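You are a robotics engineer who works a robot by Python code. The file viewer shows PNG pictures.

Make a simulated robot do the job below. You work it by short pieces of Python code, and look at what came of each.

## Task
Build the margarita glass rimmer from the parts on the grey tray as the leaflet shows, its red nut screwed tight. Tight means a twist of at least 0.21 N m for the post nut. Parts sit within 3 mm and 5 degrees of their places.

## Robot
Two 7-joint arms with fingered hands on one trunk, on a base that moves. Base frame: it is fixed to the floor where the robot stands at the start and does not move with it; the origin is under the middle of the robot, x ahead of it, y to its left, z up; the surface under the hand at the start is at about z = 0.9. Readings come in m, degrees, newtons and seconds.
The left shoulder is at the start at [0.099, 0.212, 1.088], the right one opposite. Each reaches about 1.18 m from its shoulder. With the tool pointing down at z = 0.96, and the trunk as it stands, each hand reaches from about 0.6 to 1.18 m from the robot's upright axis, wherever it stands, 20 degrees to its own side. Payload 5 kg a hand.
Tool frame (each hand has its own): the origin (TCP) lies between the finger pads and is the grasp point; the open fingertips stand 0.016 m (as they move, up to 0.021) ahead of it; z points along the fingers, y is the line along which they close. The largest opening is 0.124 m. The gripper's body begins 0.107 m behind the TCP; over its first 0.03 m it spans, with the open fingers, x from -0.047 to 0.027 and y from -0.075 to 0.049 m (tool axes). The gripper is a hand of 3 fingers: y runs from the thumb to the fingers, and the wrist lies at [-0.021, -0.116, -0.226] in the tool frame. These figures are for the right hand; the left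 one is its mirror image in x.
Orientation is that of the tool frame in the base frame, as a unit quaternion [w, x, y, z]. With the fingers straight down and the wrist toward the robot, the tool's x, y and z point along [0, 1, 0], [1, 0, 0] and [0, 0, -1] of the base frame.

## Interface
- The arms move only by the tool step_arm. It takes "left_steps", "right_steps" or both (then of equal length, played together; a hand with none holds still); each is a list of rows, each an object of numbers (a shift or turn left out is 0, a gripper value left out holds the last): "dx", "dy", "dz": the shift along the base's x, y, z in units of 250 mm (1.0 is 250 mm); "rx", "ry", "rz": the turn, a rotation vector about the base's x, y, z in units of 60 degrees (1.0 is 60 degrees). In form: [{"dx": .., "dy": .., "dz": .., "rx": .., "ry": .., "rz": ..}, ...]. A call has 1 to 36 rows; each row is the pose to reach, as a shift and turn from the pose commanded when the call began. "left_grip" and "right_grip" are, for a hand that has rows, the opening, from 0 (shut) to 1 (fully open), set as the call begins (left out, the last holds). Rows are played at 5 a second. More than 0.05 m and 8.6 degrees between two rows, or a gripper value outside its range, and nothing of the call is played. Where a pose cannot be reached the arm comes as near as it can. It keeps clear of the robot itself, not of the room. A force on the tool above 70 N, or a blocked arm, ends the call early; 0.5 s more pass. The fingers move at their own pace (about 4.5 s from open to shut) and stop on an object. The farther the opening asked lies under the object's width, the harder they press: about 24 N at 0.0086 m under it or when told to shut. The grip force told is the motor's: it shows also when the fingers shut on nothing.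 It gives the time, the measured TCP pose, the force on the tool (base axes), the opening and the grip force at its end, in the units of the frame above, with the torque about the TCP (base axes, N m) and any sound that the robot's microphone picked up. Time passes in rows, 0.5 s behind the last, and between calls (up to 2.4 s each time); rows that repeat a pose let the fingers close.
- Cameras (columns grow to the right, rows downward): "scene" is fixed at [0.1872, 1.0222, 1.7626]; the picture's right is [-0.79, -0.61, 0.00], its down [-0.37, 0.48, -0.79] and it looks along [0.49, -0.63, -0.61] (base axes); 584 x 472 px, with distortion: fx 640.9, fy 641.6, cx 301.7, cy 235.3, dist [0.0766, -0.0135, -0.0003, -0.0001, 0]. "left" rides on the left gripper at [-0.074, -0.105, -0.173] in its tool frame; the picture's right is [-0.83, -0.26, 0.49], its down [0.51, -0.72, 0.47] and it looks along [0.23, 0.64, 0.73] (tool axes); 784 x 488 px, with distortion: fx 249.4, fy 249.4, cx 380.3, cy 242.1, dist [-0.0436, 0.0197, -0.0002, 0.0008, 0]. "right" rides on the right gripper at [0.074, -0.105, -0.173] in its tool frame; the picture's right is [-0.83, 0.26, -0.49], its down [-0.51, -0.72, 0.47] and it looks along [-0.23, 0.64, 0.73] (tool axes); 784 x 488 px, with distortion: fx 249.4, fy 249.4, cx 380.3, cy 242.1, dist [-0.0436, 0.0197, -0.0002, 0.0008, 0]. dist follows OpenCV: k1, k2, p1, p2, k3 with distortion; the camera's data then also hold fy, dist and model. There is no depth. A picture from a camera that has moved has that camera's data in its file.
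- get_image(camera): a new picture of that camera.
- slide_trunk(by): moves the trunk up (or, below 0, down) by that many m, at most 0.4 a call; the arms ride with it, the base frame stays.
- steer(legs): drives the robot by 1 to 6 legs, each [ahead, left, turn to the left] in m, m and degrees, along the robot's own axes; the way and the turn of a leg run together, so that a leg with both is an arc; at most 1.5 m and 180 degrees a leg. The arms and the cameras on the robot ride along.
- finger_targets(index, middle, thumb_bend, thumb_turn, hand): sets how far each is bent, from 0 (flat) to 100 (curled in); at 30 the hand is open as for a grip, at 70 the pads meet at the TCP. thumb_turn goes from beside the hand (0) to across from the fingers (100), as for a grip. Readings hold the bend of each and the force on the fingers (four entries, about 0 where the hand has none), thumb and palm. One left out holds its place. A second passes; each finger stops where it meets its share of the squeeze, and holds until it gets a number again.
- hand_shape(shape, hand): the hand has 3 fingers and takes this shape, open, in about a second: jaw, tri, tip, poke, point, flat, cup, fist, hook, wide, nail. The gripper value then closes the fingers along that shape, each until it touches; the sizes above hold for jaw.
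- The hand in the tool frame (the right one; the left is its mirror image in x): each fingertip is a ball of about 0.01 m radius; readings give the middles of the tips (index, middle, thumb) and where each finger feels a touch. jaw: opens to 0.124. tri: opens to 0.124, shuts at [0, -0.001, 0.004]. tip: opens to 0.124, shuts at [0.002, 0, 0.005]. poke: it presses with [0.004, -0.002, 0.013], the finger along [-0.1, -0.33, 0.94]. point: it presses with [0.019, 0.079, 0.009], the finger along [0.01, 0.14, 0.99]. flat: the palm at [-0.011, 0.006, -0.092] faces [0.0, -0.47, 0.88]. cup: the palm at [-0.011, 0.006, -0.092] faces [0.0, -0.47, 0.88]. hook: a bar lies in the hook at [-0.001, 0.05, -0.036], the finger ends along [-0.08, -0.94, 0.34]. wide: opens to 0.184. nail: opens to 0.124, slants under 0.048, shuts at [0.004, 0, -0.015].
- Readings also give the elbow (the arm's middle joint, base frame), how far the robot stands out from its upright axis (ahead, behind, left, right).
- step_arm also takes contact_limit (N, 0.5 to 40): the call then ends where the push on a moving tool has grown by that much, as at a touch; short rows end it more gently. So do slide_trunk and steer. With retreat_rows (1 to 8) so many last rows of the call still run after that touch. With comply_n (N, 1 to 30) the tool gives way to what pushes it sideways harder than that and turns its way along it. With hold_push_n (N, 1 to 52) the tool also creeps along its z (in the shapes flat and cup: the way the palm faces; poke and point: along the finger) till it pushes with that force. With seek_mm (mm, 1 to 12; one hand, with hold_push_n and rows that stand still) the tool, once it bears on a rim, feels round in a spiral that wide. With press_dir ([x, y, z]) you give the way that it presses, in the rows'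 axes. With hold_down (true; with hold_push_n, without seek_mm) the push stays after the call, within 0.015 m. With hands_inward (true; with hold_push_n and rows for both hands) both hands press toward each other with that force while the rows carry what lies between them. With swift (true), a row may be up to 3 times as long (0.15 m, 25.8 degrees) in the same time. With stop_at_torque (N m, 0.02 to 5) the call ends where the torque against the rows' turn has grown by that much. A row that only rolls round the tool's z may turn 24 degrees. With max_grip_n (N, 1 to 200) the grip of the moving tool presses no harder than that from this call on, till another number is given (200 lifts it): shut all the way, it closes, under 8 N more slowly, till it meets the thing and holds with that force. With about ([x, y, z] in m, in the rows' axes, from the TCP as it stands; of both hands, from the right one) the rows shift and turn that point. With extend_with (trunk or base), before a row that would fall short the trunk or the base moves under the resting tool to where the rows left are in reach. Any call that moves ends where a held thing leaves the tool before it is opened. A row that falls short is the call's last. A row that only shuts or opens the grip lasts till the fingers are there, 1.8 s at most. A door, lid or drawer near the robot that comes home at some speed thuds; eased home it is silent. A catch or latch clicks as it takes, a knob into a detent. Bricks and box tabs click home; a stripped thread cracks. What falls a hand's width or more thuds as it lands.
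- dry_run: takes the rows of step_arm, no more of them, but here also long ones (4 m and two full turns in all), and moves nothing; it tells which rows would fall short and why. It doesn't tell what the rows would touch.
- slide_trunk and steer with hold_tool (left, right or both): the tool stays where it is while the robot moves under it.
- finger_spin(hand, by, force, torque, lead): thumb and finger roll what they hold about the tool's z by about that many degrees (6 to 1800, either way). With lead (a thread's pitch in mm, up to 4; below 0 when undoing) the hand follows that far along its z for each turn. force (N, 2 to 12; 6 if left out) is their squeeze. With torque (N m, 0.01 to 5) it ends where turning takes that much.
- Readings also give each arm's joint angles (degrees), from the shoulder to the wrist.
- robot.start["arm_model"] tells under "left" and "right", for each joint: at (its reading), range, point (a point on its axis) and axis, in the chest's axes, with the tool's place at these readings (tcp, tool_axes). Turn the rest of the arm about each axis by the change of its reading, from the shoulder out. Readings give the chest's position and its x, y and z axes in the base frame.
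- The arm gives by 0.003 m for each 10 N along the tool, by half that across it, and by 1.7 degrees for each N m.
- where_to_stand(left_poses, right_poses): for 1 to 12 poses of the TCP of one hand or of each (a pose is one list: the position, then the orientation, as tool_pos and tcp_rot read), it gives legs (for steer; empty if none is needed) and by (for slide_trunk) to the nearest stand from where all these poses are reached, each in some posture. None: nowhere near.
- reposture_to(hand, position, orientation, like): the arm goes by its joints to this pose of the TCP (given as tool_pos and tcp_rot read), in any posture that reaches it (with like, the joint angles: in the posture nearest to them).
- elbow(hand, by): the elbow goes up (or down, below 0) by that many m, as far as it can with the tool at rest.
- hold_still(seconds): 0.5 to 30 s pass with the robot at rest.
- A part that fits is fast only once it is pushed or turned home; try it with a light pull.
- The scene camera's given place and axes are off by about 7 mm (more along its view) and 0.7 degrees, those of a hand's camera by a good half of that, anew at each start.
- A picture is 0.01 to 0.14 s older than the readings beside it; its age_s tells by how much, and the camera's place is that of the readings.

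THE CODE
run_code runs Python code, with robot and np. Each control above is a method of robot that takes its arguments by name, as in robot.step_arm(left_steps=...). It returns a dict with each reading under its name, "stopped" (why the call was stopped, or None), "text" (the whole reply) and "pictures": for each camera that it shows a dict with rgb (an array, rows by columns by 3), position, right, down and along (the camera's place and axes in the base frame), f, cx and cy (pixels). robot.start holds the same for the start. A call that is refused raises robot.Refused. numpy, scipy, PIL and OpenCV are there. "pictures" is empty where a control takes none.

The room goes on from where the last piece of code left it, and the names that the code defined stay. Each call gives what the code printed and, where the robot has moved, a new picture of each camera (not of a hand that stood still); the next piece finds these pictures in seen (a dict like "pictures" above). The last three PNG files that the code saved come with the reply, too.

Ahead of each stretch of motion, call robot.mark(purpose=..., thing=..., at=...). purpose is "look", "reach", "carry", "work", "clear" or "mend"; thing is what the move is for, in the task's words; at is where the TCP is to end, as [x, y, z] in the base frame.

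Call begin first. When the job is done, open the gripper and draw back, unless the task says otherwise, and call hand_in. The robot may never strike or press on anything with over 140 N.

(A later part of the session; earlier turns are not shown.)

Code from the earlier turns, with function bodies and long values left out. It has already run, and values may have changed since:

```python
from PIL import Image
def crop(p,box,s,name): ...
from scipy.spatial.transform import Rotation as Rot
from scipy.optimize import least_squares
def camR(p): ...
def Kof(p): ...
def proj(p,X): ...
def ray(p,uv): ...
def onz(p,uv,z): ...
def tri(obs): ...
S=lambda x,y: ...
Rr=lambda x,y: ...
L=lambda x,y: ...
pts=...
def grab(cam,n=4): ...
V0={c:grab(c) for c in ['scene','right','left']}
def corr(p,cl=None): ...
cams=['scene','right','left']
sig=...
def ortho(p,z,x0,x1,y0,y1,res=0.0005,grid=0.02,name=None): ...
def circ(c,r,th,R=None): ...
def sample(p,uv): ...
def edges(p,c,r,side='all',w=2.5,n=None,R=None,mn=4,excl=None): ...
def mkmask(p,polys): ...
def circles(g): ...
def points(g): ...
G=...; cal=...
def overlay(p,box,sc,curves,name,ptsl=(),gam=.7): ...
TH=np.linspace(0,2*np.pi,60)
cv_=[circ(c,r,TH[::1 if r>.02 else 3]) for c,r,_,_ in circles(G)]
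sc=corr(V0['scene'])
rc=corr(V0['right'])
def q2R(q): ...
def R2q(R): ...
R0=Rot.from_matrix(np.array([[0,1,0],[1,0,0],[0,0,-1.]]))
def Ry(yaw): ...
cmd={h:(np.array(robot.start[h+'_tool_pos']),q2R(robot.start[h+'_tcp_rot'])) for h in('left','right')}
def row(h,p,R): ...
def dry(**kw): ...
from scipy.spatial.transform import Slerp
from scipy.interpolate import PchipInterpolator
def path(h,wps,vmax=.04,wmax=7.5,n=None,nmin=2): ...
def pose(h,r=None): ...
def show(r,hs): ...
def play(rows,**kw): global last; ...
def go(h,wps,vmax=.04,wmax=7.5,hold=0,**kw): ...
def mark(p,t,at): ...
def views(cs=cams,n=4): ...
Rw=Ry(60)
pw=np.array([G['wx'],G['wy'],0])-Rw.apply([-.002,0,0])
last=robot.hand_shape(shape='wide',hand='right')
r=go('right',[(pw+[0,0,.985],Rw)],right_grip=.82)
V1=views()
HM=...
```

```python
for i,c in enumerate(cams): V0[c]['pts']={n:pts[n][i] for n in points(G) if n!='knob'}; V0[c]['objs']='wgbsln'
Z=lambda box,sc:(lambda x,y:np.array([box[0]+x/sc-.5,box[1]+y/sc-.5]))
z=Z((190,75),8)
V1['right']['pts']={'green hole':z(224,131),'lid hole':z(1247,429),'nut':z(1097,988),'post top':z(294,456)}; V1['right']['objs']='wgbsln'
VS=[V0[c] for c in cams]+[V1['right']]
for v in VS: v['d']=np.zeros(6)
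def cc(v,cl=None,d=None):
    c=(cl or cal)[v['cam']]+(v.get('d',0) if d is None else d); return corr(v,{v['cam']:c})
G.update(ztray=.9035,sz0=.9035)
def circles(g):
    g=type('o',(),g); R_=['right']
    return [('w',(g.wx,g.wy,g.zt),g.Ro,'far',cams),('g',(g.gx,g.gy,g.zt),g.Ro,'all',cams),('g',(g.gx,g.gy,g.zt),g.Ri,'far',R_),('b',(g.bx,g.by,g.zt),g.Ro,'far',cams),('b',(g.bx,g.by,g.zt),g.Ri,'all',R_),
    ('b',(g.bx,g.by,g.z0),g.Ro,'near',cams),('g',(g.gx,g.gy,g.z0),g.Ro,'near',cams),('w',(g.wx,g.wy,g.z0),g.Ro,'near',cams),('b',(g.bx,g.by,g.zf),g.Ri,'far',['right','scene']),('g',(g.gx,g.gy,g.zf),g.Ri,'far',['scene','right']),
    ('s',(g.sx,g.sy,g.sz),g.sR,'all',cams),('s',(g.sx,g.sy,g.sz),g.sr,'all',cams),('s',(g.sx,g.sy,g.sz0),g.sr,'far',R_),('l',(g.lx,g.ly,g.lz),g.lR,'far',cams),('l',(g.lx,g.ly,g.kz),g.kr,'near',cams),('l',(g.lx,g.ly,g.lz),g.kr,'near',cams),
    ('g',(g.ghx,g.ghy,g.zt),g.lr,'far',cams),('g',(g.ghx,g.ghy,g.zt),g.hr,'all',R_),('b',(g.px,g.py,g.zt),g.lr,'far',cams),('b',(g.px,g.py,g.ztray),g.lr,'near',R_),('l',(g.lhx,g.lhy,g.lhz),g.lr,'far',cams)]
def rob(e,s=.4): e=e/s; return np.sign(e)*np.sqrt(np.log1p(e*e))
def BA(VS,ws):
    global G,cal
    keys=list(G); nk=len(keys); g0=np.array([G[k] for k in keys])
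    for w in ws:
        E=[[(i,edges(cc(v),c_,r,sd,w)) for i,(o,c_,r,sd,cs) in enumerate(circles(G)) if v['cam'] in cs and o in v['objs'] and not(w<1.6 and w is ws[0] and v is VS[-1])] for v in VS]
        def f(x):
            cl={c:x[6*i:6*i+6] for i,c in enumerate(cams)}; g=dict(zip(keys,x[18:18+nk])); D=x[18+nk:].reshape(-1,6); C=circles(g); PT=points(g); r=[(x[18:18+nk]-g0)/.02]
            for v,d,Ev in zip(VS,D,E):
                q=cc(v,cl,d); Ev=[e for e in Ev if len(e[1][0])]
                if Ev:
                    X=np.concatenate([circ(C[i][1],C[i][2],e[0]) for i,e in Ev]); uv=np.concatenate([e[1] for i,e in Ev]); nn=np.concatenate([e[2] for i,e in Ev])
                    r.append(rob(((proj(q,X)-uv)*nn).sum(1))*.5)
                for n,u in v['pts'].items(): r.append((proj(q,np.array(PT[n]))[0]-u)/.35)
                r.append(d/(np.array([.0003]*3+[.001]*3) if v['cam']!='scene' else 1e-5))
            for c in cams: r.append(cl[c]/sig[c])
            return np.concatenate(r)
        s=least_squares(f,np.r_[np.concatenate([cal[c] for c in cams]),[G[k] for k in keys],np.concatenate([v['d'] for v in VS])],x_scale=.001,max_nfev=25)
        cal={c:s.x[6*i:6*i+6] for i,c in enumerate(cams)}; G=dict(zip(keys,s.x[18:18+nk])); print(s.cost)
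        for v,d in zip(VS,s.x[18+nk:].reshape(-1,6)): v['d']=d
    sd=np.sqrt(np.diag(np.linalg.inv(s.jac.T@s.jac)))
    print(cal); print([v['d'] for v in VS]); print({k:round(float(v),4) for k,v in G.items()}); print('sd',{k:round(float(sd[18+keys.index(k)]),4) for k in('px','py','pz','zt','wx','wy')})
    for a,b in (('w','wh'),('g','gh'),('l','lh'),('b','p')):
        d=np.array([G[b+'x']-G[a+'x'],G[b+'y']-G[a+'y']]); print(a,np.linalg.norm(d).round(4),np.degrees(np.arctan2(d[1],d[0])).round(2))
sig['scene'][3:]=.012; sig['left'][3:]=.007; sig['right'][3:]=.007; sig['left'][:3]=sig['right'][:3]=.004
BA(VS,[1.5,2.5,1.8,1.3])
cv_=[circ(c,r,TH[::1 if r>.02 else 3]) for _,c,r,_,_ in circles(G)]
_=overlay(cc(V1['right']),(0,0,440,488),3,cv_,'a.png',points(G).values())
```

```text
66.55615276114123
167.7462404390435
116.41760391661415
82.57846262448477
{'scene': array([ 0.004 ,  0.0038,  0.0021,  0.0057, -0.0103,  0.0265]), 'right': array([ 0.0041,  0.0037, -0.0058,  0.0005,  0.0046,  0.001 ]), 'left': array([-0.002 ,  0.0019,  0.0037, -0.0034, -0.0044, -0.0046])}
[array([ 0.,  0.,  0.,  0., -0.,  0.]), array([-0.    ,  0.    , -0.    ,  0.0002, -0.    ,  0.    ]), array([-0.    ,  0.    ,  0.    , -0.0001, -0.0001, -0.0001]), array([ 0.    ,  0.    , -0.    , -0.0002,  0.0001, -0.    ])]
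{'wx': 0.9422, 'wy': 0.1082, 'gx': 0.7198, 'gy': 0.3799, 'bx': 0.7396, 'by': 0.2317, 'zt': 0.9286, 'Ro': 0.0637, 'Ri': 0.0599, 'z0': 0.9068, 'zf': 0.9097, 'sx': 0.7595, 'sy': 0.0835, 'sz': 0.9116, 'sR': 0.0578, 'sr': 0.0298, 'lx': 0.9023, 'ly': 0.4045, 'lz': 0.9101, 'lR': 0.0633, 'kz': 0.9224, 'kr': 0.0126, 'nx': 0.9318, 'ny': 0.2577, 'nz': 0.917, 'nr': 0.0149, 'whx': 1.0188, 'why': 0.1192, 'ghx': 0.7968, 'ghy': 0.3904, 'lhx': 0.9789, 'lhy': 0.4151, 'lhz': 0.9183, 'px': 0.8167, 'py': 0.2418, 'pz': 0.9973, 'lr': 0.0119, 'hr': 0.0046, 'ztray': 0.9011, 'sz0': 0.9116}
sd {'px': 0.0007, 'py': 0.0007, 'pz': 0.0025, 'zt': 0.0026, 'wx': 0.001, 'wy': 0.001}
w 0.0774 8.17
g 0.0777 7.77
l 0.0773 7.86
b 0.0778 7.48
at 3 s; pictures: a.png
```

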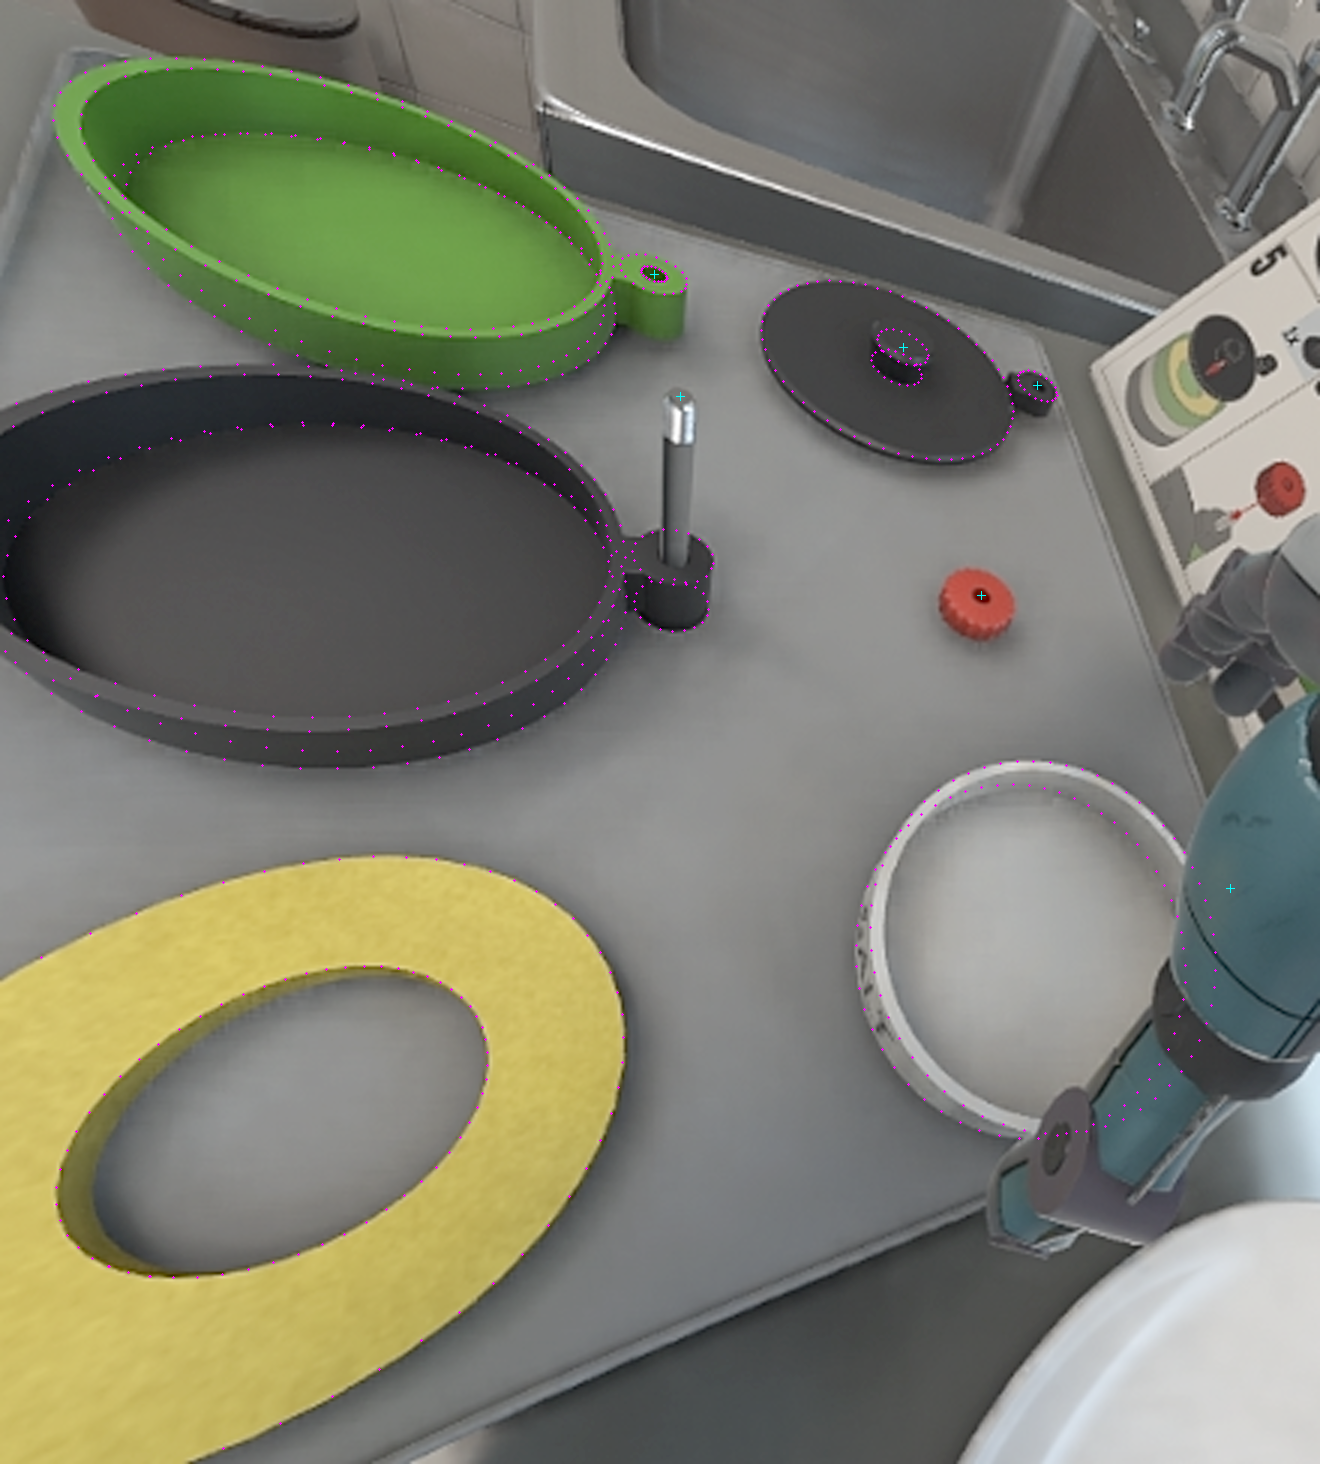

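```python
def tipsW(h,r): p,R=pose(h,r); return p+R.apply(np.array(r[h+'_fingertips']))
def ball(v,c,r=.01):
    d=c-v['position']; d/=np.linalg.norm(d); a=np.cross(d,[0,0,1.]); a/=np.linalg.norm(a); b=np.cross(d,a); t=TH[::2]; return c+r*(np.outer(np.cos(t),a)+np.outer(np.sin(t),b))
def around(v,X,hw,sc,curves=(),ptsl=(),gam=.7):
    u=proj(v,np.array(X))[0].round().astype(int); H,W=v['rgb'].shape[:2]; u=np.clip(u,[hw,hw],[W-hw,H-hw]); box=(u[0]-hw,u[1]-hw,u[0]+hw,u[1]+hw); print('box',tuple(map(int,box)),'sc',sc)
    return overlay(v,box,sc,curves,None,ptsl,gam)
def tile(ims,name,nc=3):
    h=max(i.shape[0] for i in ims); w=max(i.shape[1] for i in ims); nr=-(-len(ims)//nc); o=np.zeros((nr*h,min(nc,len(ims))*w,3),np.uint8)
    for k,i in enumerate(ims): o[k//nc*h:k//nc*h+i.shape[0],k%nc*w:k%nc*w+i.shape[1]]=i
    Image.fromarray(o).save(name)
T1=tipsW('right',last); v=cc(V1['right']); vs=cc(V1['scene']); vl=cc(V1['left'])
tile([around(v,T1[0],30,8,[ball(v,t) for t in T1],T1),around(v,T1[2],30,8,[ball(v,t) for t in T1],T1),around(vs,T1[0],24,10,[ball(vs,t) for t in T1],T1),around(vs,T1[2],24,10,[ball(vs,t) for t in T1],T1),around(vl,T1[0],24,10,[ball(vl,t) for t in T1],T1),around(vl,T1[2],24,10,[ball(vl,t) for t in T1],T1)],'a.png')
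g=type('o',(),G)
tile([around(v,(g.ghx,g.ghy,.915),24,12,[circ((g.ghx,g.ghy,z),g.lr,TH) for z in(.901,.905)]),around(v,(g.px,g.py,.915),24,12,[circ((g.px,g.py,z),g.lr,TH) for z in(.901,.905)]),
 around(v,(g.sx-.025,g.sy,.908),48,6,[circ((g.sx,g.sy,z),g.sr,TH) for z in(.901,.905,g.sz)]),around(v,(g.lhx-.01,g.lhy,.912),24,12,[circ((g.lhx,g.lhy,z),g.lr,TH) for z in(.901,.905)]+[circ((g.lx,g.ly,z),g.lR,TH) for z in(.901,.905)])],'b.png',2)
```

```text
box (367, 187, 427, 247) sc 8
box (322, 368, 382, 428) sc 8
box (217, 166, 265, 214) sc 10
box (289, 149, 337, 197) sc 10
box (420, 44, 468, 92) sc 10
box (502, 3, 550, 51) sc 10
box (194, 77, 242, 125) sc 12
box (200, 169, 248, 217) sc 12
box (0, 330, 96, 426) sc 6
box (315, 105, 363, 153) sc 12
at 3 s; pictures: a.png, b.png
```

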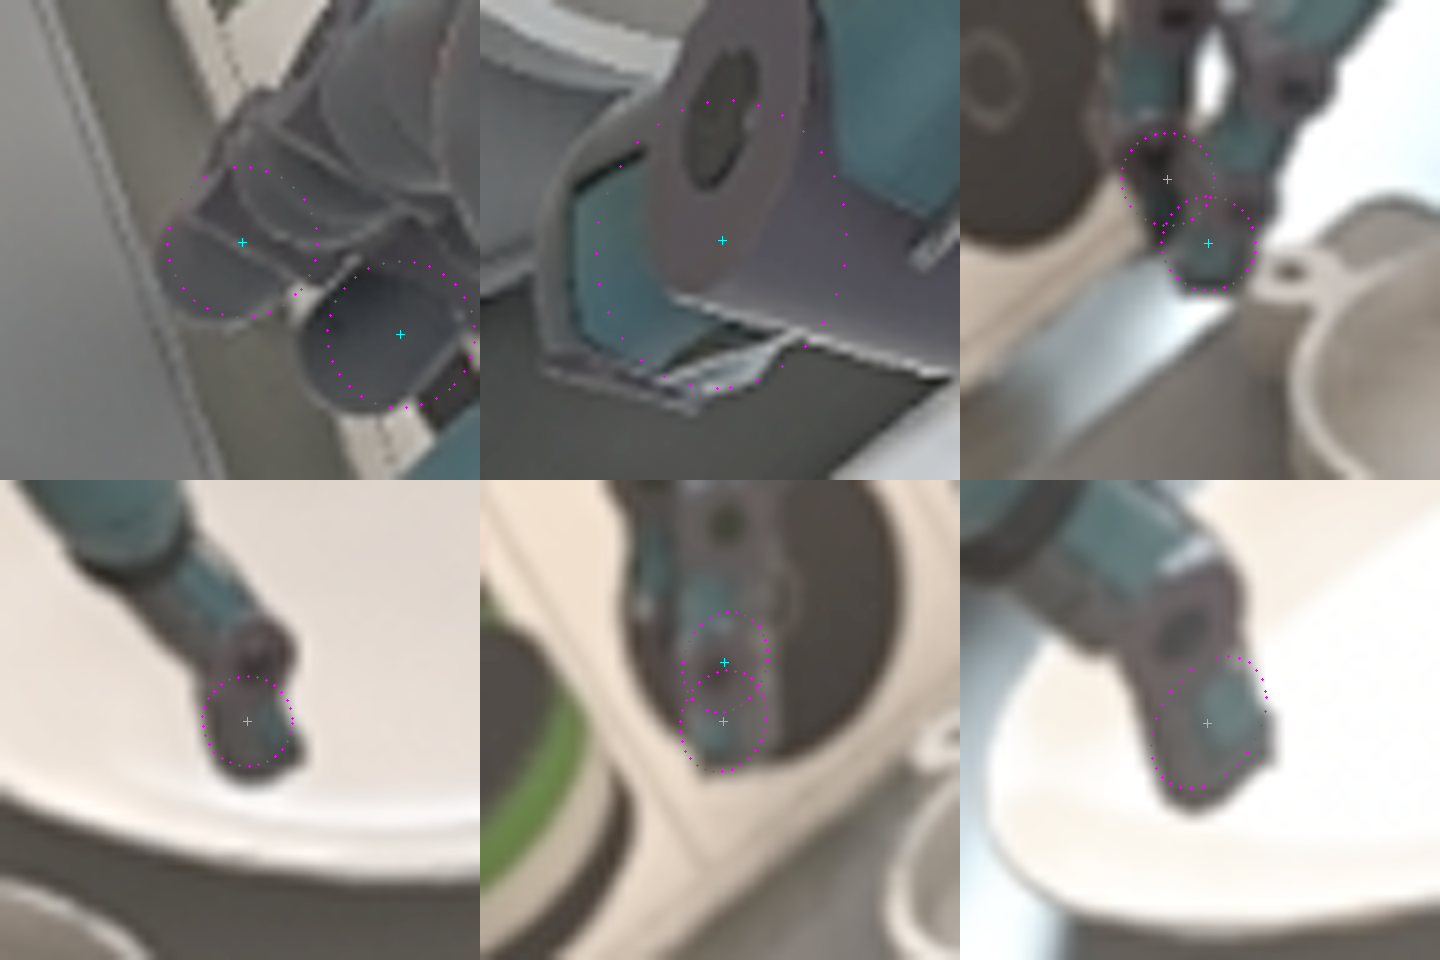

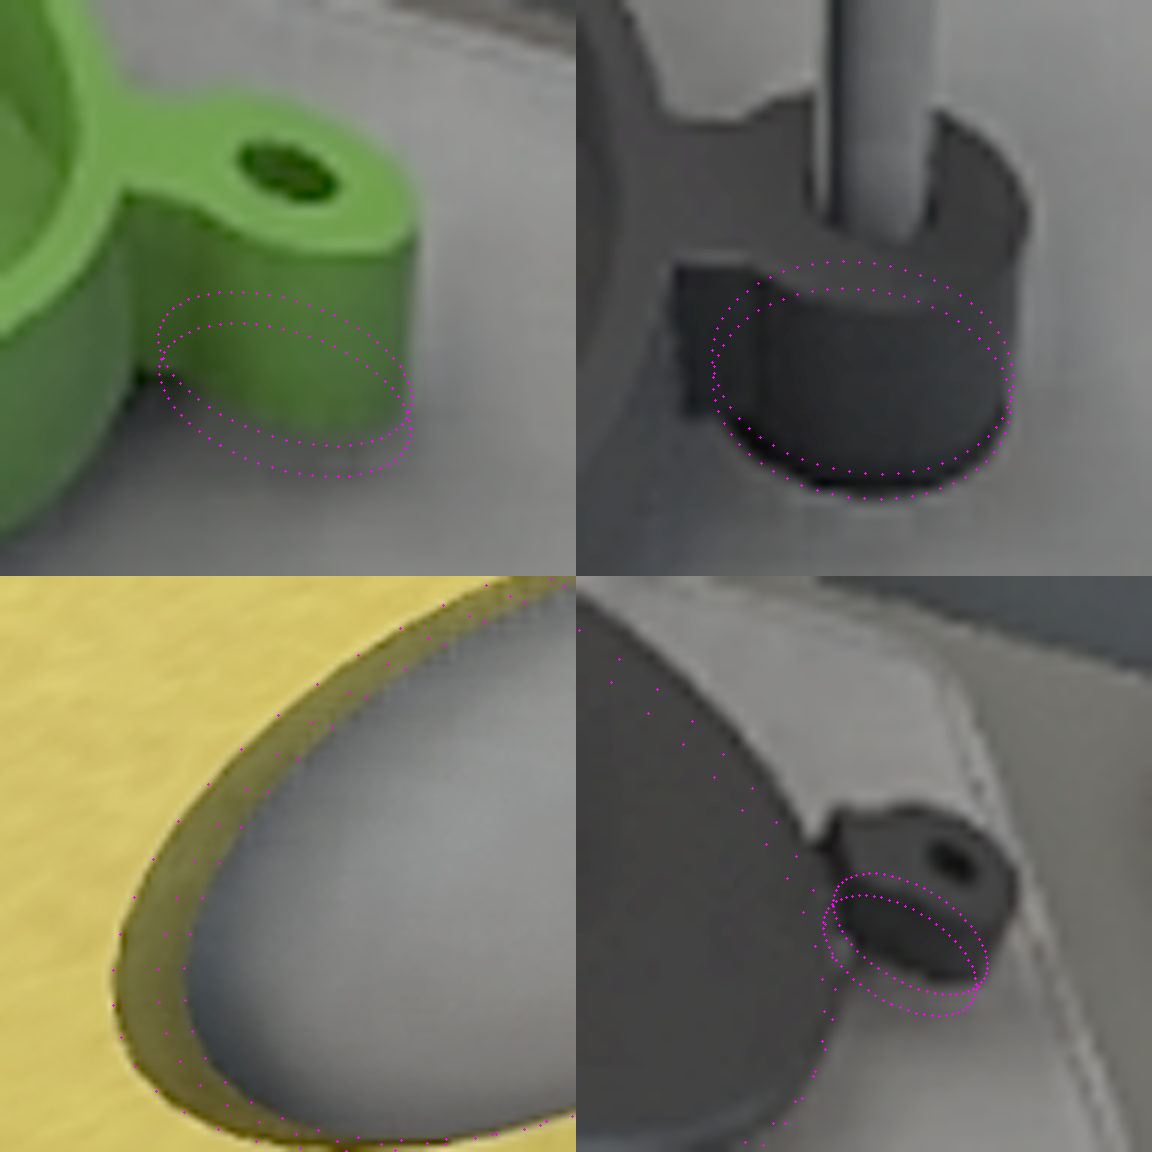

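```python
G['sz0']=.9015
pw=np.array([G['wx'],G['wy'],0])-Rw.apply([-.002,0,0])
mark('reach','white SALT dish',pw+[0,0,.9195])
r=go('right',[(pw+[0,0,.955],Rw),(pw+[0,0,.9195],Rw)],vmax=.02,right_grip=.78)
V2=views()
mkmask(V2['right'],HM['right']); T1=tipsW('right',last); print(T1, np.linalg.norm(T1[:,:2]-[G['wx'],G['wy']],axis=1))
if not r['stopped'] and max(r['right_finger forces'])<1:
    r=play({'right':[cmd['right']]*4},right_grip=0.55,max_grip_n=15)
V3=views(); mkmask(V3['right'],HM['right'])
tile([around(cc(V['right']),(G['wx'],G['wy'],.92),100,3,cv_) for V in (V2,V3)]+[around(cc(V['scene']),(G['wx'],G['wy'],.92),50,6,cv_) for V in (V2,V3)],'a.png',2)
```

```text
t 4.9 stopped: None {"right joints allow a turn about the tool's z of": [140.0, -40.0]}
  right [0.9407 0.1098 0.9199] rot [59.87  0.08  0.14] F [0.2, -0.2, 0.5] T [0.03, 0.0, 0.04] gap 0.1433 grip 0.0
    ff [0.0, 0.0, 0.1, 0.0, 0.0, 0.1] tips [[0.0087, 0.0824, -0.0023], [-0.0159, 0.0807, -0.0009], [-0.0003, -0.0823, -0.0034]] bend [27.0, 26.0, 7.0, 98.0] elbow [0.5683, -0.2637, 1.0088] q [113.9, 9.6, -56.3, 60.6, 73.4, -74.7, -16.9]
[[0.9745 0.1854 0.9223]
 [0.995  0.1716 0.9209]
 [0.8997 0.0385 0.9232]] [0.0838 0.0825 0.0817]
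t 6.5 stopped: None {'left_mean force': [0.11, -0.19, -0.07], 'right_mean force': [0.32, 0.57, 2.85], 'right_touch': [[0.0078, 0.0626, -0.0101], [-0.0134, 0.0621, 0.0049], [0.0016, -0.0637, -0.0118]], "right joints allow a turn about the tool's z of": [140.0, -40.0]}
  right [0.9404 0.1092 0.9223] rot [59.87 -0.12  0.44] F [0.7, 0.9, 3.8] T [0.14, -0.05, 0.05] gap 0.1234 grip 5.2
    ff [9.4, 0.5, 0.0, 0.1, 10.1, 0.0] tips [[0.0091, 0.0757, 0.0021], [-0.0159, 0.0713, 0.0049], [-0.0002, -0.0783, -0.001]] bend [27.0, 31.0, 23.0, 97.0] elbow [0.5711, -0.2623, 1.0074] q [114.0, 9.6, -56.1, 60.7, 73.5, -74.6, -17.0]
box (285, 188, 485, 388) sc 3
box (284, 190, 484, 390) sc 3
box (228, 156, 328, 256) sc 6
box (228, 156, 328, 256) sc 6
at 6 s; pictures: scene, right, a.png
```

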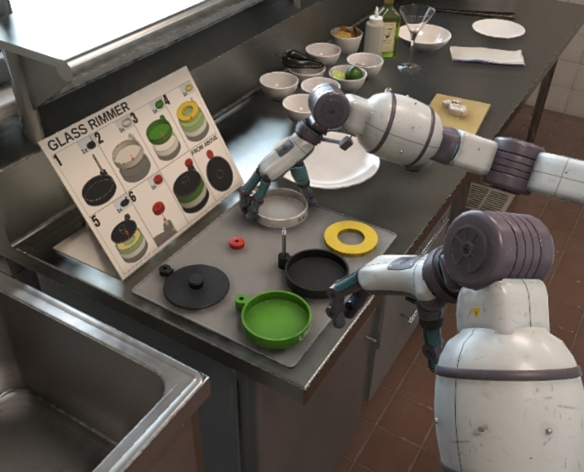

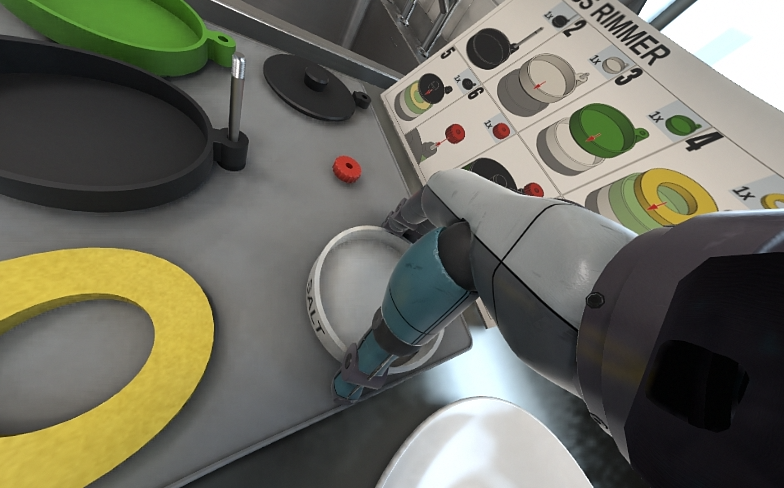

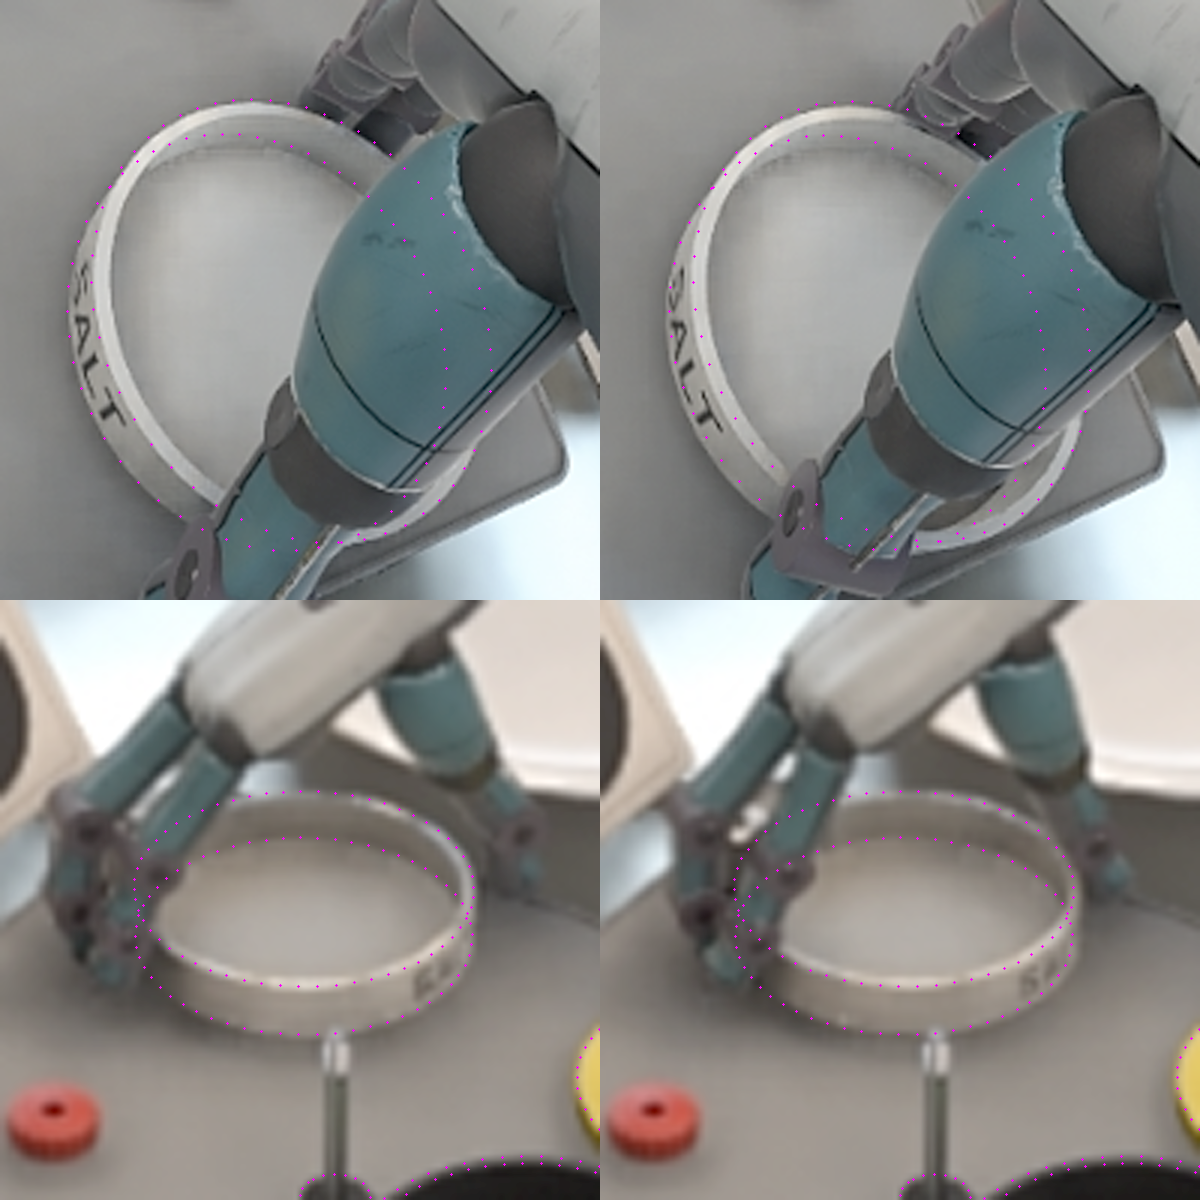

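```python
mark('carry','white SALT dish',[G['bx'],G['by'],.942])
r=go('right',[(pw+[0,0,.96],Rw)],vmax=.015)
V4=views(); mkmask(V4['right'],HM['right'])
tile([around(cc(V4['right']),(G['wx'],G['wy'],.96),100,3),around(cc(V4['scene']),(G['wx'],G['wy'],.96),50,6),around(cc(V4['left']),(G['wx'],G['wy'],.96),50,6)],'a.png',3)
_=overlay(cc(V2['right']),(200,20,380,200),7,[],'b.png',points(G).values())
```

```text
t 7.9 stopped: None {'right_touch': [[0.0071, 0.0644, 0.0015], [-0.0163, 0.0658, 0.0037], [0.0018, -0.0604, -0.0096]], "right joints allow a turn about the tool's z of": [140.0, -40.0]}
  right [0.9398 0.1072 0.9604] rot [59.73  0.08  0.14] F [-0.1, -0.5, -0.6] T [-0.02, -0.03, 0.0] gap 0.1257 grip 13.1
    ff [4.6, 5.6, 0.0, 0.0, 10.4, 0.0] tips [[0.0093, 0.0724, 0.003], [-0.0155, 0.0738, 0.0056], [0.0, -0.0718, 0.0019]] bend [30.0, 29.0, 33.0, 97.0] elbow [0.5723, -0.2565, 1.032] q [116.5, 8.9, -55.0, 59.5, 74.1, -77.3, -16.6]
box (283, 186, 483, 386) sc 3
box (228, 142, 328, 242) sc 6
box (436, 11, 536, 111) sc 6
at 8 s; pictures: scene, right, a.png, b.png
```

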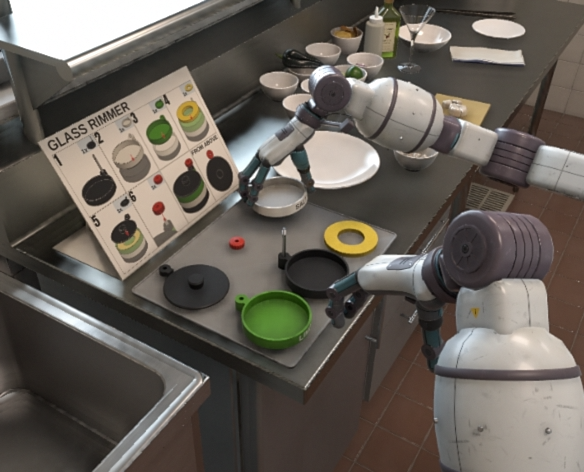

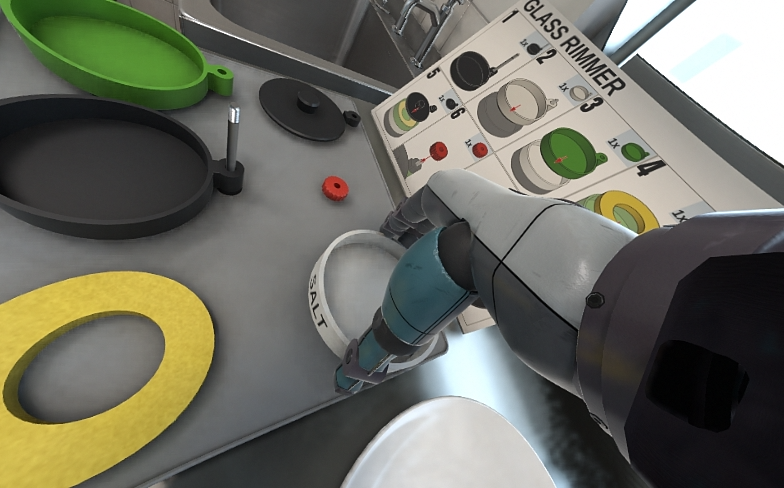

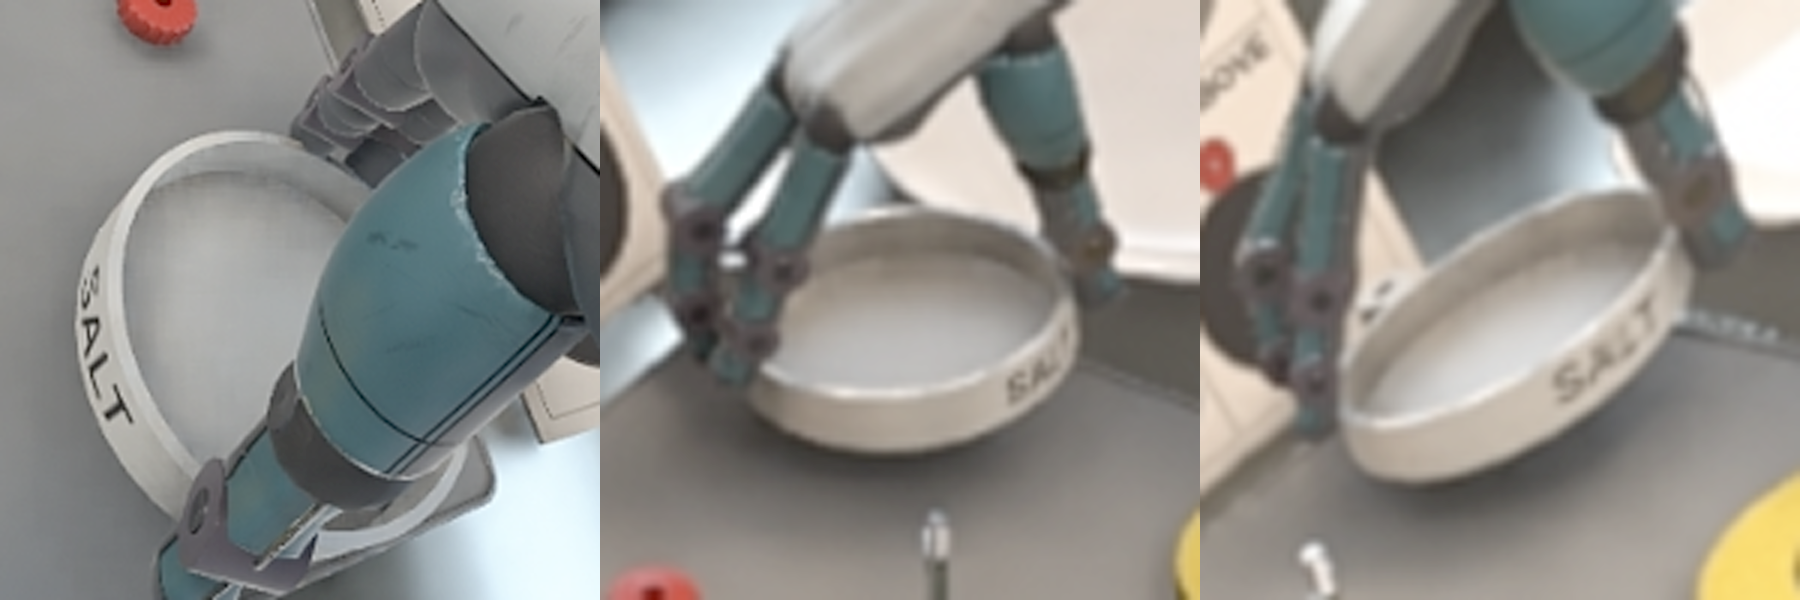

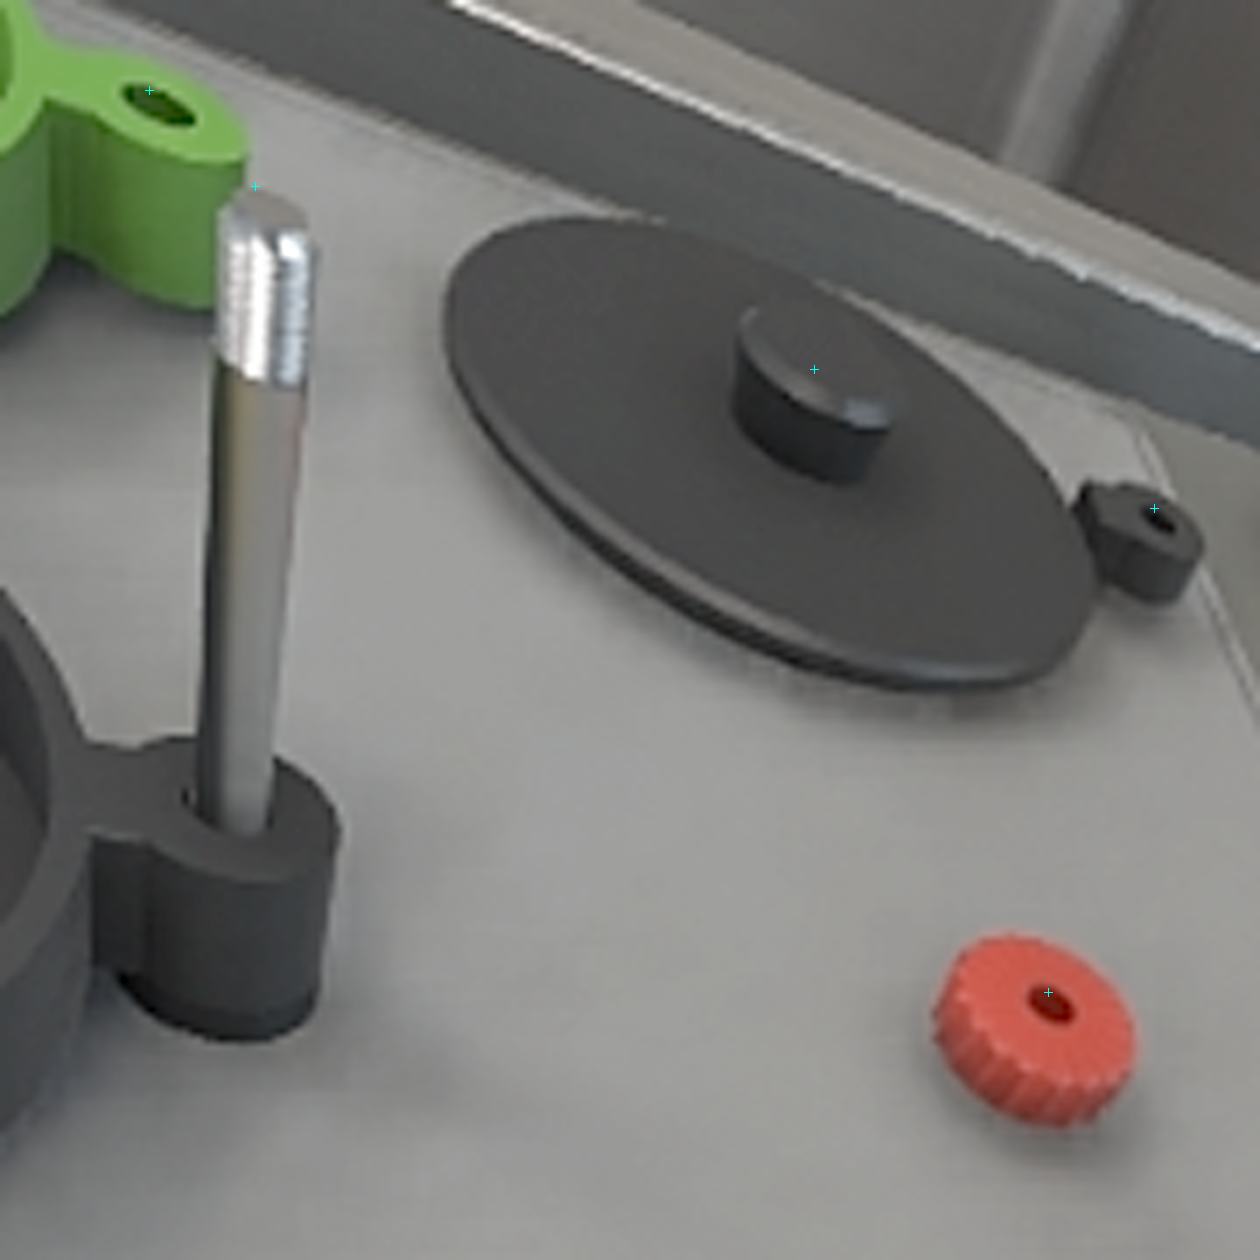

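```python
z=Z((200,20),7)
V2['right']['pts']={'green hole':z(160,105),'lid hole':z(1158,519),'nut':z(1051,1004),'post top':z(268,208)}; V2['right']['objs']='wgbsln'
for V in (V3,V4): V['right']['pts']={}; V['right']['objs']='gbsln'
def reloc(v,ws=(4,2.5,1.5),sp=.001,sr=.003):
    v['d']=np.zeros(6); C=circles(G); PT=points(G)
    for w in ws:
        Ev=[(i,edges(cc(v),c_,r,sd,w)) for i,(o,c_,r,sd,cs) in enumerate(C) if (v['cam'] in cs or v['cam']=='left' and v.get('close')) and o in v['objs']]; Ev=[e for e in Ev if len(e[1][0])]
        X=np.concatenate([circ(C[i][1],C[i][2],e[0]) for i,e in Ev]); uv=np.concatenate([e[1] for i,e in Ev]); nn=np.concatenate([e[2] for i,e in Ev])
        s=least_squares(lambda d:np.concatenate([rob(((proj(cc(v,None,d),X)-uv)*nn).sum(1),w/4)*.5,d/np.array([sp]*3+[sr]*3)]+[(proj(cc(v,None,d),np.array(PT[n]))[0]-u)/.35 for n,u in v.get('pts',{}).items()]),v['d'],x_scale=.001); v['d']=s.x
    print('reloc',v['cam'],v['d'],round(s.cost,1),len(X))
for V in (V2,V3,V4): reloc(V['right'])
for V in (V1,V2,V3,V4):
    v=V['right']; p,R=pose('right',v['reading']); print(R.inv().apply(v['position']-p),R.inv().apply(v['along']))
```

```text
reloc right [-0.0002 -0.0008 -0.0014 -0.001   0.0001  0.0008] 25.7 653
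reloc right [-0.0001 -0.0004 -0.0016  0.0013 -0.0014 -0.0025] 24.2 613
reloc right [-0.0007 -0.0016 -0.0007 -0.0004  0.0013 -0.0004] 32.5 800
[ 0.0754 -0.1051 -0.1732] [-0.2327  0.6419  0.7306]
[ 0.0748 -0.1053 -0.1713] [-0.2328  0.6398  0.7324]
[ 0.0752 -0.1043 -0.1716] [-0.2296  0.641   0.7324]
[ 0.0737 -0.1043 -0.1714] [-0.2316  0.6406  0.7321]
at 8 s; pictures: none, as the robot has not moved
```

```python
import inspect,time
VN=np.array([.0006]*3+[.002]*3)
def BA(VS,ws):
    global G,cal
    keys=list(G); nk=len(keys); g0=np.array([G[k] for k in keys])
    for w in ws:
        E=[[(i,edges(cc(v),c_,r,sd,w)) for i,(o,c_,r,sd,cs) in enumerate(circles(G)) if (v['cam'] in cs or v.get('close')) and o in v['objs']] for v in VS]
        def f(x):
            cl={c:x[6*i:6*i+6] for i,c in enumerate(cams)}; g=dict(zip(keys,x[18:18+nk])); D=x[18+nk:].reshape(-1,6); C=circles(g); PT=points(g); r=[(x[18:18+nk]-g0)/.02,[(g['zt']-ZT[0])/ZT[1]]]
            for v,d,Ev in zip(VS,D,E):
                q=cc(v,cl,d); Ev=[e for e in Ev if len(e[1][0])]
                if Ev:
                    X=np.concatenate([circ(C[i][1],C[i][2],e[0]) for i,e in Ev]); uv=np.concatenate([e[1] for i,e in Ev]); nn=np.concatenate([e[2] for i,e in Ev])
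                    r.append(rob(((proj(q,X)-uv)*nn).sum(1))*.5)
                for n,u in v['pts'].items(): r.append((proj(q,np.array(PT[n]))[0]-u)/.35)
                r.append(d/(VN if v['cam']!='scene' else 1e-5))
            for c in cams: r.append(cl[c]/sig[c])
            return np.concatenate(r)
        s=least_squares(f,np.r_[np.concatenate([cal[c] for c in cams]),[G[k] for k in keys],np.concatenate([v['d'] for v in VS])],x_scale=.001,max_nfev=15)
        cal={c:s.x[6*i:6*i+6] for i,c in enumerate(cams)}; G=dict(zip(keys,s.x[18:18+nk])); print(s.cost)
        for v,d in zip(VS,s.x[18+nk:].reshape(-1,6)): v['d']=d
    sd=np.sqrt(np.diag(np.linalg.inv(s.jac.T@s.jac)))
    print(cal); print(np.array([v['d'] for v in VS])); print({k:round(float(v),4) for k,v in G.items()}); print('sd',{k:round(float(sd[18+keys.index(k)]),4) for k in('px','py','pz','zt','wx','wy')})
    for a,b in (('w','wh'),('g','gh'),('l','lh'),('b','p')):
        d=np.array([G[b+'x']-G[a+'x'],G[b+'y']-G[a+'y']]); print(a,np.linalg.norm(d).round(4),np.degrees(np.arctan2(d[1],d[0])).round(2))
ZT=(.932,.0015)
VS+=[V2['right'],V3['right'],V4['right']]
t=time.time(); BA(VS,[1.8,1.3]); print(time.time()-t)
LUG=.0777
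def dishC(kind='dish'):
    Ro,Ri=G['Ro'],G['Ri']
    if kind=='dish': return [((0,0,0),Ro,'far'),((0,0,0),Ro,'near'),((0,0,0),Ri,'far'),((0,0,0),Ri,'near'),((0,0,-.022),Ro,'near'),((0,0,-.019),Ri,'far'),((LUG,0,0),G['lr'],'far')]
def fitobj(vs,c,R,C,ws=(5,3,2,1.5),ptsobs=(),use=None,yawsd=.05):
    c=np.array(c,float); Rp=R
    for w in ws:
        D=[]
        for v in vs:
            q=cc(v)
            for k,(lc,r,sd) in enumerate(C):
                if use is not None and k not in use[v['cam']]: continue
                th,uv,nn=edges(q,c+R.apply(lc),r,sd,w if v['cam']!='scene' else min(w,3),R=R.as_matrix(),mn=3)
                if len(th): D.append((q,circ(lc,r,th),uv,nn))
        def f(x):
            Rn=Rot.from_rotvec(x[3:])*R
            return np.concatenate([rob(((proj(q,c+x[:3]+Rn.apply(X))-uv)*nn).sum(1),max(.4,w/4))*.5 for q,X,uv,nn in D]+[(proj(cc(v),c+x[:3]+Rn.apply(X))[0]-u)/s_ for v,X,u,s_ in ptsobs]+[[(Rn*Rp.inv()).as_rotvec()[2]/yawsd]])
        s=least_squares(f,np.zeros(6),x_scale=[.001]*3+[.01]*3); c=c+s.x[:3]; R=Rot.from_rotvec(s.x[3:])*R
    sd=np.sqrt(np.diag(np.linalg.inv(s.jac.T@s.jac)))
    print('obj',c,R.as_euler('zyx',degrees=True).round(2),'hole',c+R.apply([LUG,0,0]),'sd',sd[:3],np.degrees(sd[3:]).round(2),'cost',round(s.cost,1),sum(len(d[1]) for d in D))
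    return c,R
def objcurves(c,R,C): return [c+R.apply(circ(lc,r,TH[::1 if r>.02 else 3])) for lc,r,_ in C]
V4['left']['objs']='gbsln'; reloc(V4['left'])
use={'right':[0,1,2,3,4,5],'scene':[0,4,5],'left':[0,4]}
cw=pose('right')[0]+[0,0,.003]; Rd=Rot.from_rotvec(Rw.apply([1,0,0])*np.radians(5.5))*Rot.from_euler('z',8.1,degrees=True)
print((Rd.apply([.5,.866,0])))
cw,Rd=fitobj(list(V4.values()),cw,Rd,dishC(),ws=(6,5,3,2,1.5),use=use)
tile([around(cc(V4[c]),cw,hw,sc_,objcurves(cw,Rd,dishC())) for c,hw,sc_ in(('right',100,3),('scene',50,6),('left',50,6))],'a.png',3)
```

```text
198.34986720685953
148.90499749330755
{'scene': array([ 0.004 ,  0.0024, -0.0025,  0.0053, -0.0097,  0.0263]), 'right': array([ 0.0058,  0.0018, -0.0085,  0.0001,  0.0043,  0.0012]), 'left': array([-0.0039,  0.0016,  0.0014, -0.0037, -0.004 , -0.0041])}
[[ 0.      0.     -0.      0.     -0.      0.    ]
 [-0.0002  0.0001  0.0001  0.0005 -0.0002  0.0003]
 [-0.0001  0.      0.     -0.0003 -0.0003 -0.0003]
 [ 0.0004  0.0006  0.0007 -0.0001  0.0002  0.0004]
 [ 0.0001 -0.0001 -0.0005 -0.0011  0.0003  0.0012]
 [ 0.0002  0.0003 -0.0006  0.0012 -0.0011 -0.0019]
 [-0.0004 -0.0009  0.0001 -0.0005  0.0012  0.    ]]
{'wx': 0.9433, 'wy': 0.1083, 'gx': 0.7201, 'gy': 0.3808, 'bx': 0.7401, 'by': 0.2322, 'zt': 0.9309, 'Ro': 0.0639, 'Ri': 0.0601, 'z0': 0.9089, 'zf': 0.9119, 'sx': 0.7601, 'sy': 0.0835, 'sz': 0.9137, 'sR': 0.058, 'sr': 0.0299, 'lx': 0.903, 'ly': 0.4054, 'lz': 0.9128, 'lR': 0.0631, 'kz': 0.9255, 'kr': 0.0129, 'nx': 0.9328, 'ny': 0.2582, 'nz': 0.9192, 'nr': 0.0149, 'whx': 1.0201, 'why': 0.1194, 'ghx': 0.7973, 'ghy': 0.3912, 'lhx': 0.98, 'lhy': 0.4161, 'lhz': 0.9205, 'px': 0.8173, 'py': 0.2425, 'pz': 0.9998, 'lr': 0.0119, 'hr': 0.0046, 'ztray': 0.903, 'sz0': 0.9029}
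sd {'px': 0.0008, 'py': 0.0009, 'pz': 0.0013, 'zt': 0.0013, 'wx': 0.0011, 'wy': 0.0012}
w 0.0776 8.16
g 0.0779 7.73
l 0.0777 7.86
b 0.0779 7.61
7.202633619308472
reloc left [ 0.0001 -0.0007  0.0003 -0.001  -0.0016 -0.0001] 24.0 291
[ 0.3707  0.9239 -0.0949]
obj [0.9466 0.1078 0.9602] [ 8.41  5.22 -3.21] hole [1.0232 0.1188 0.9526] sd [0.0001 0.0002 0.0003] [0.33 0.29 2.86] cost 22.4 287
box (287, 189, 487, 389) sc 3
box (227, 142, 327, 242) sc 6
box (435, 12, 535, 112) sc 6
at 8 s; pictures: a.png
```

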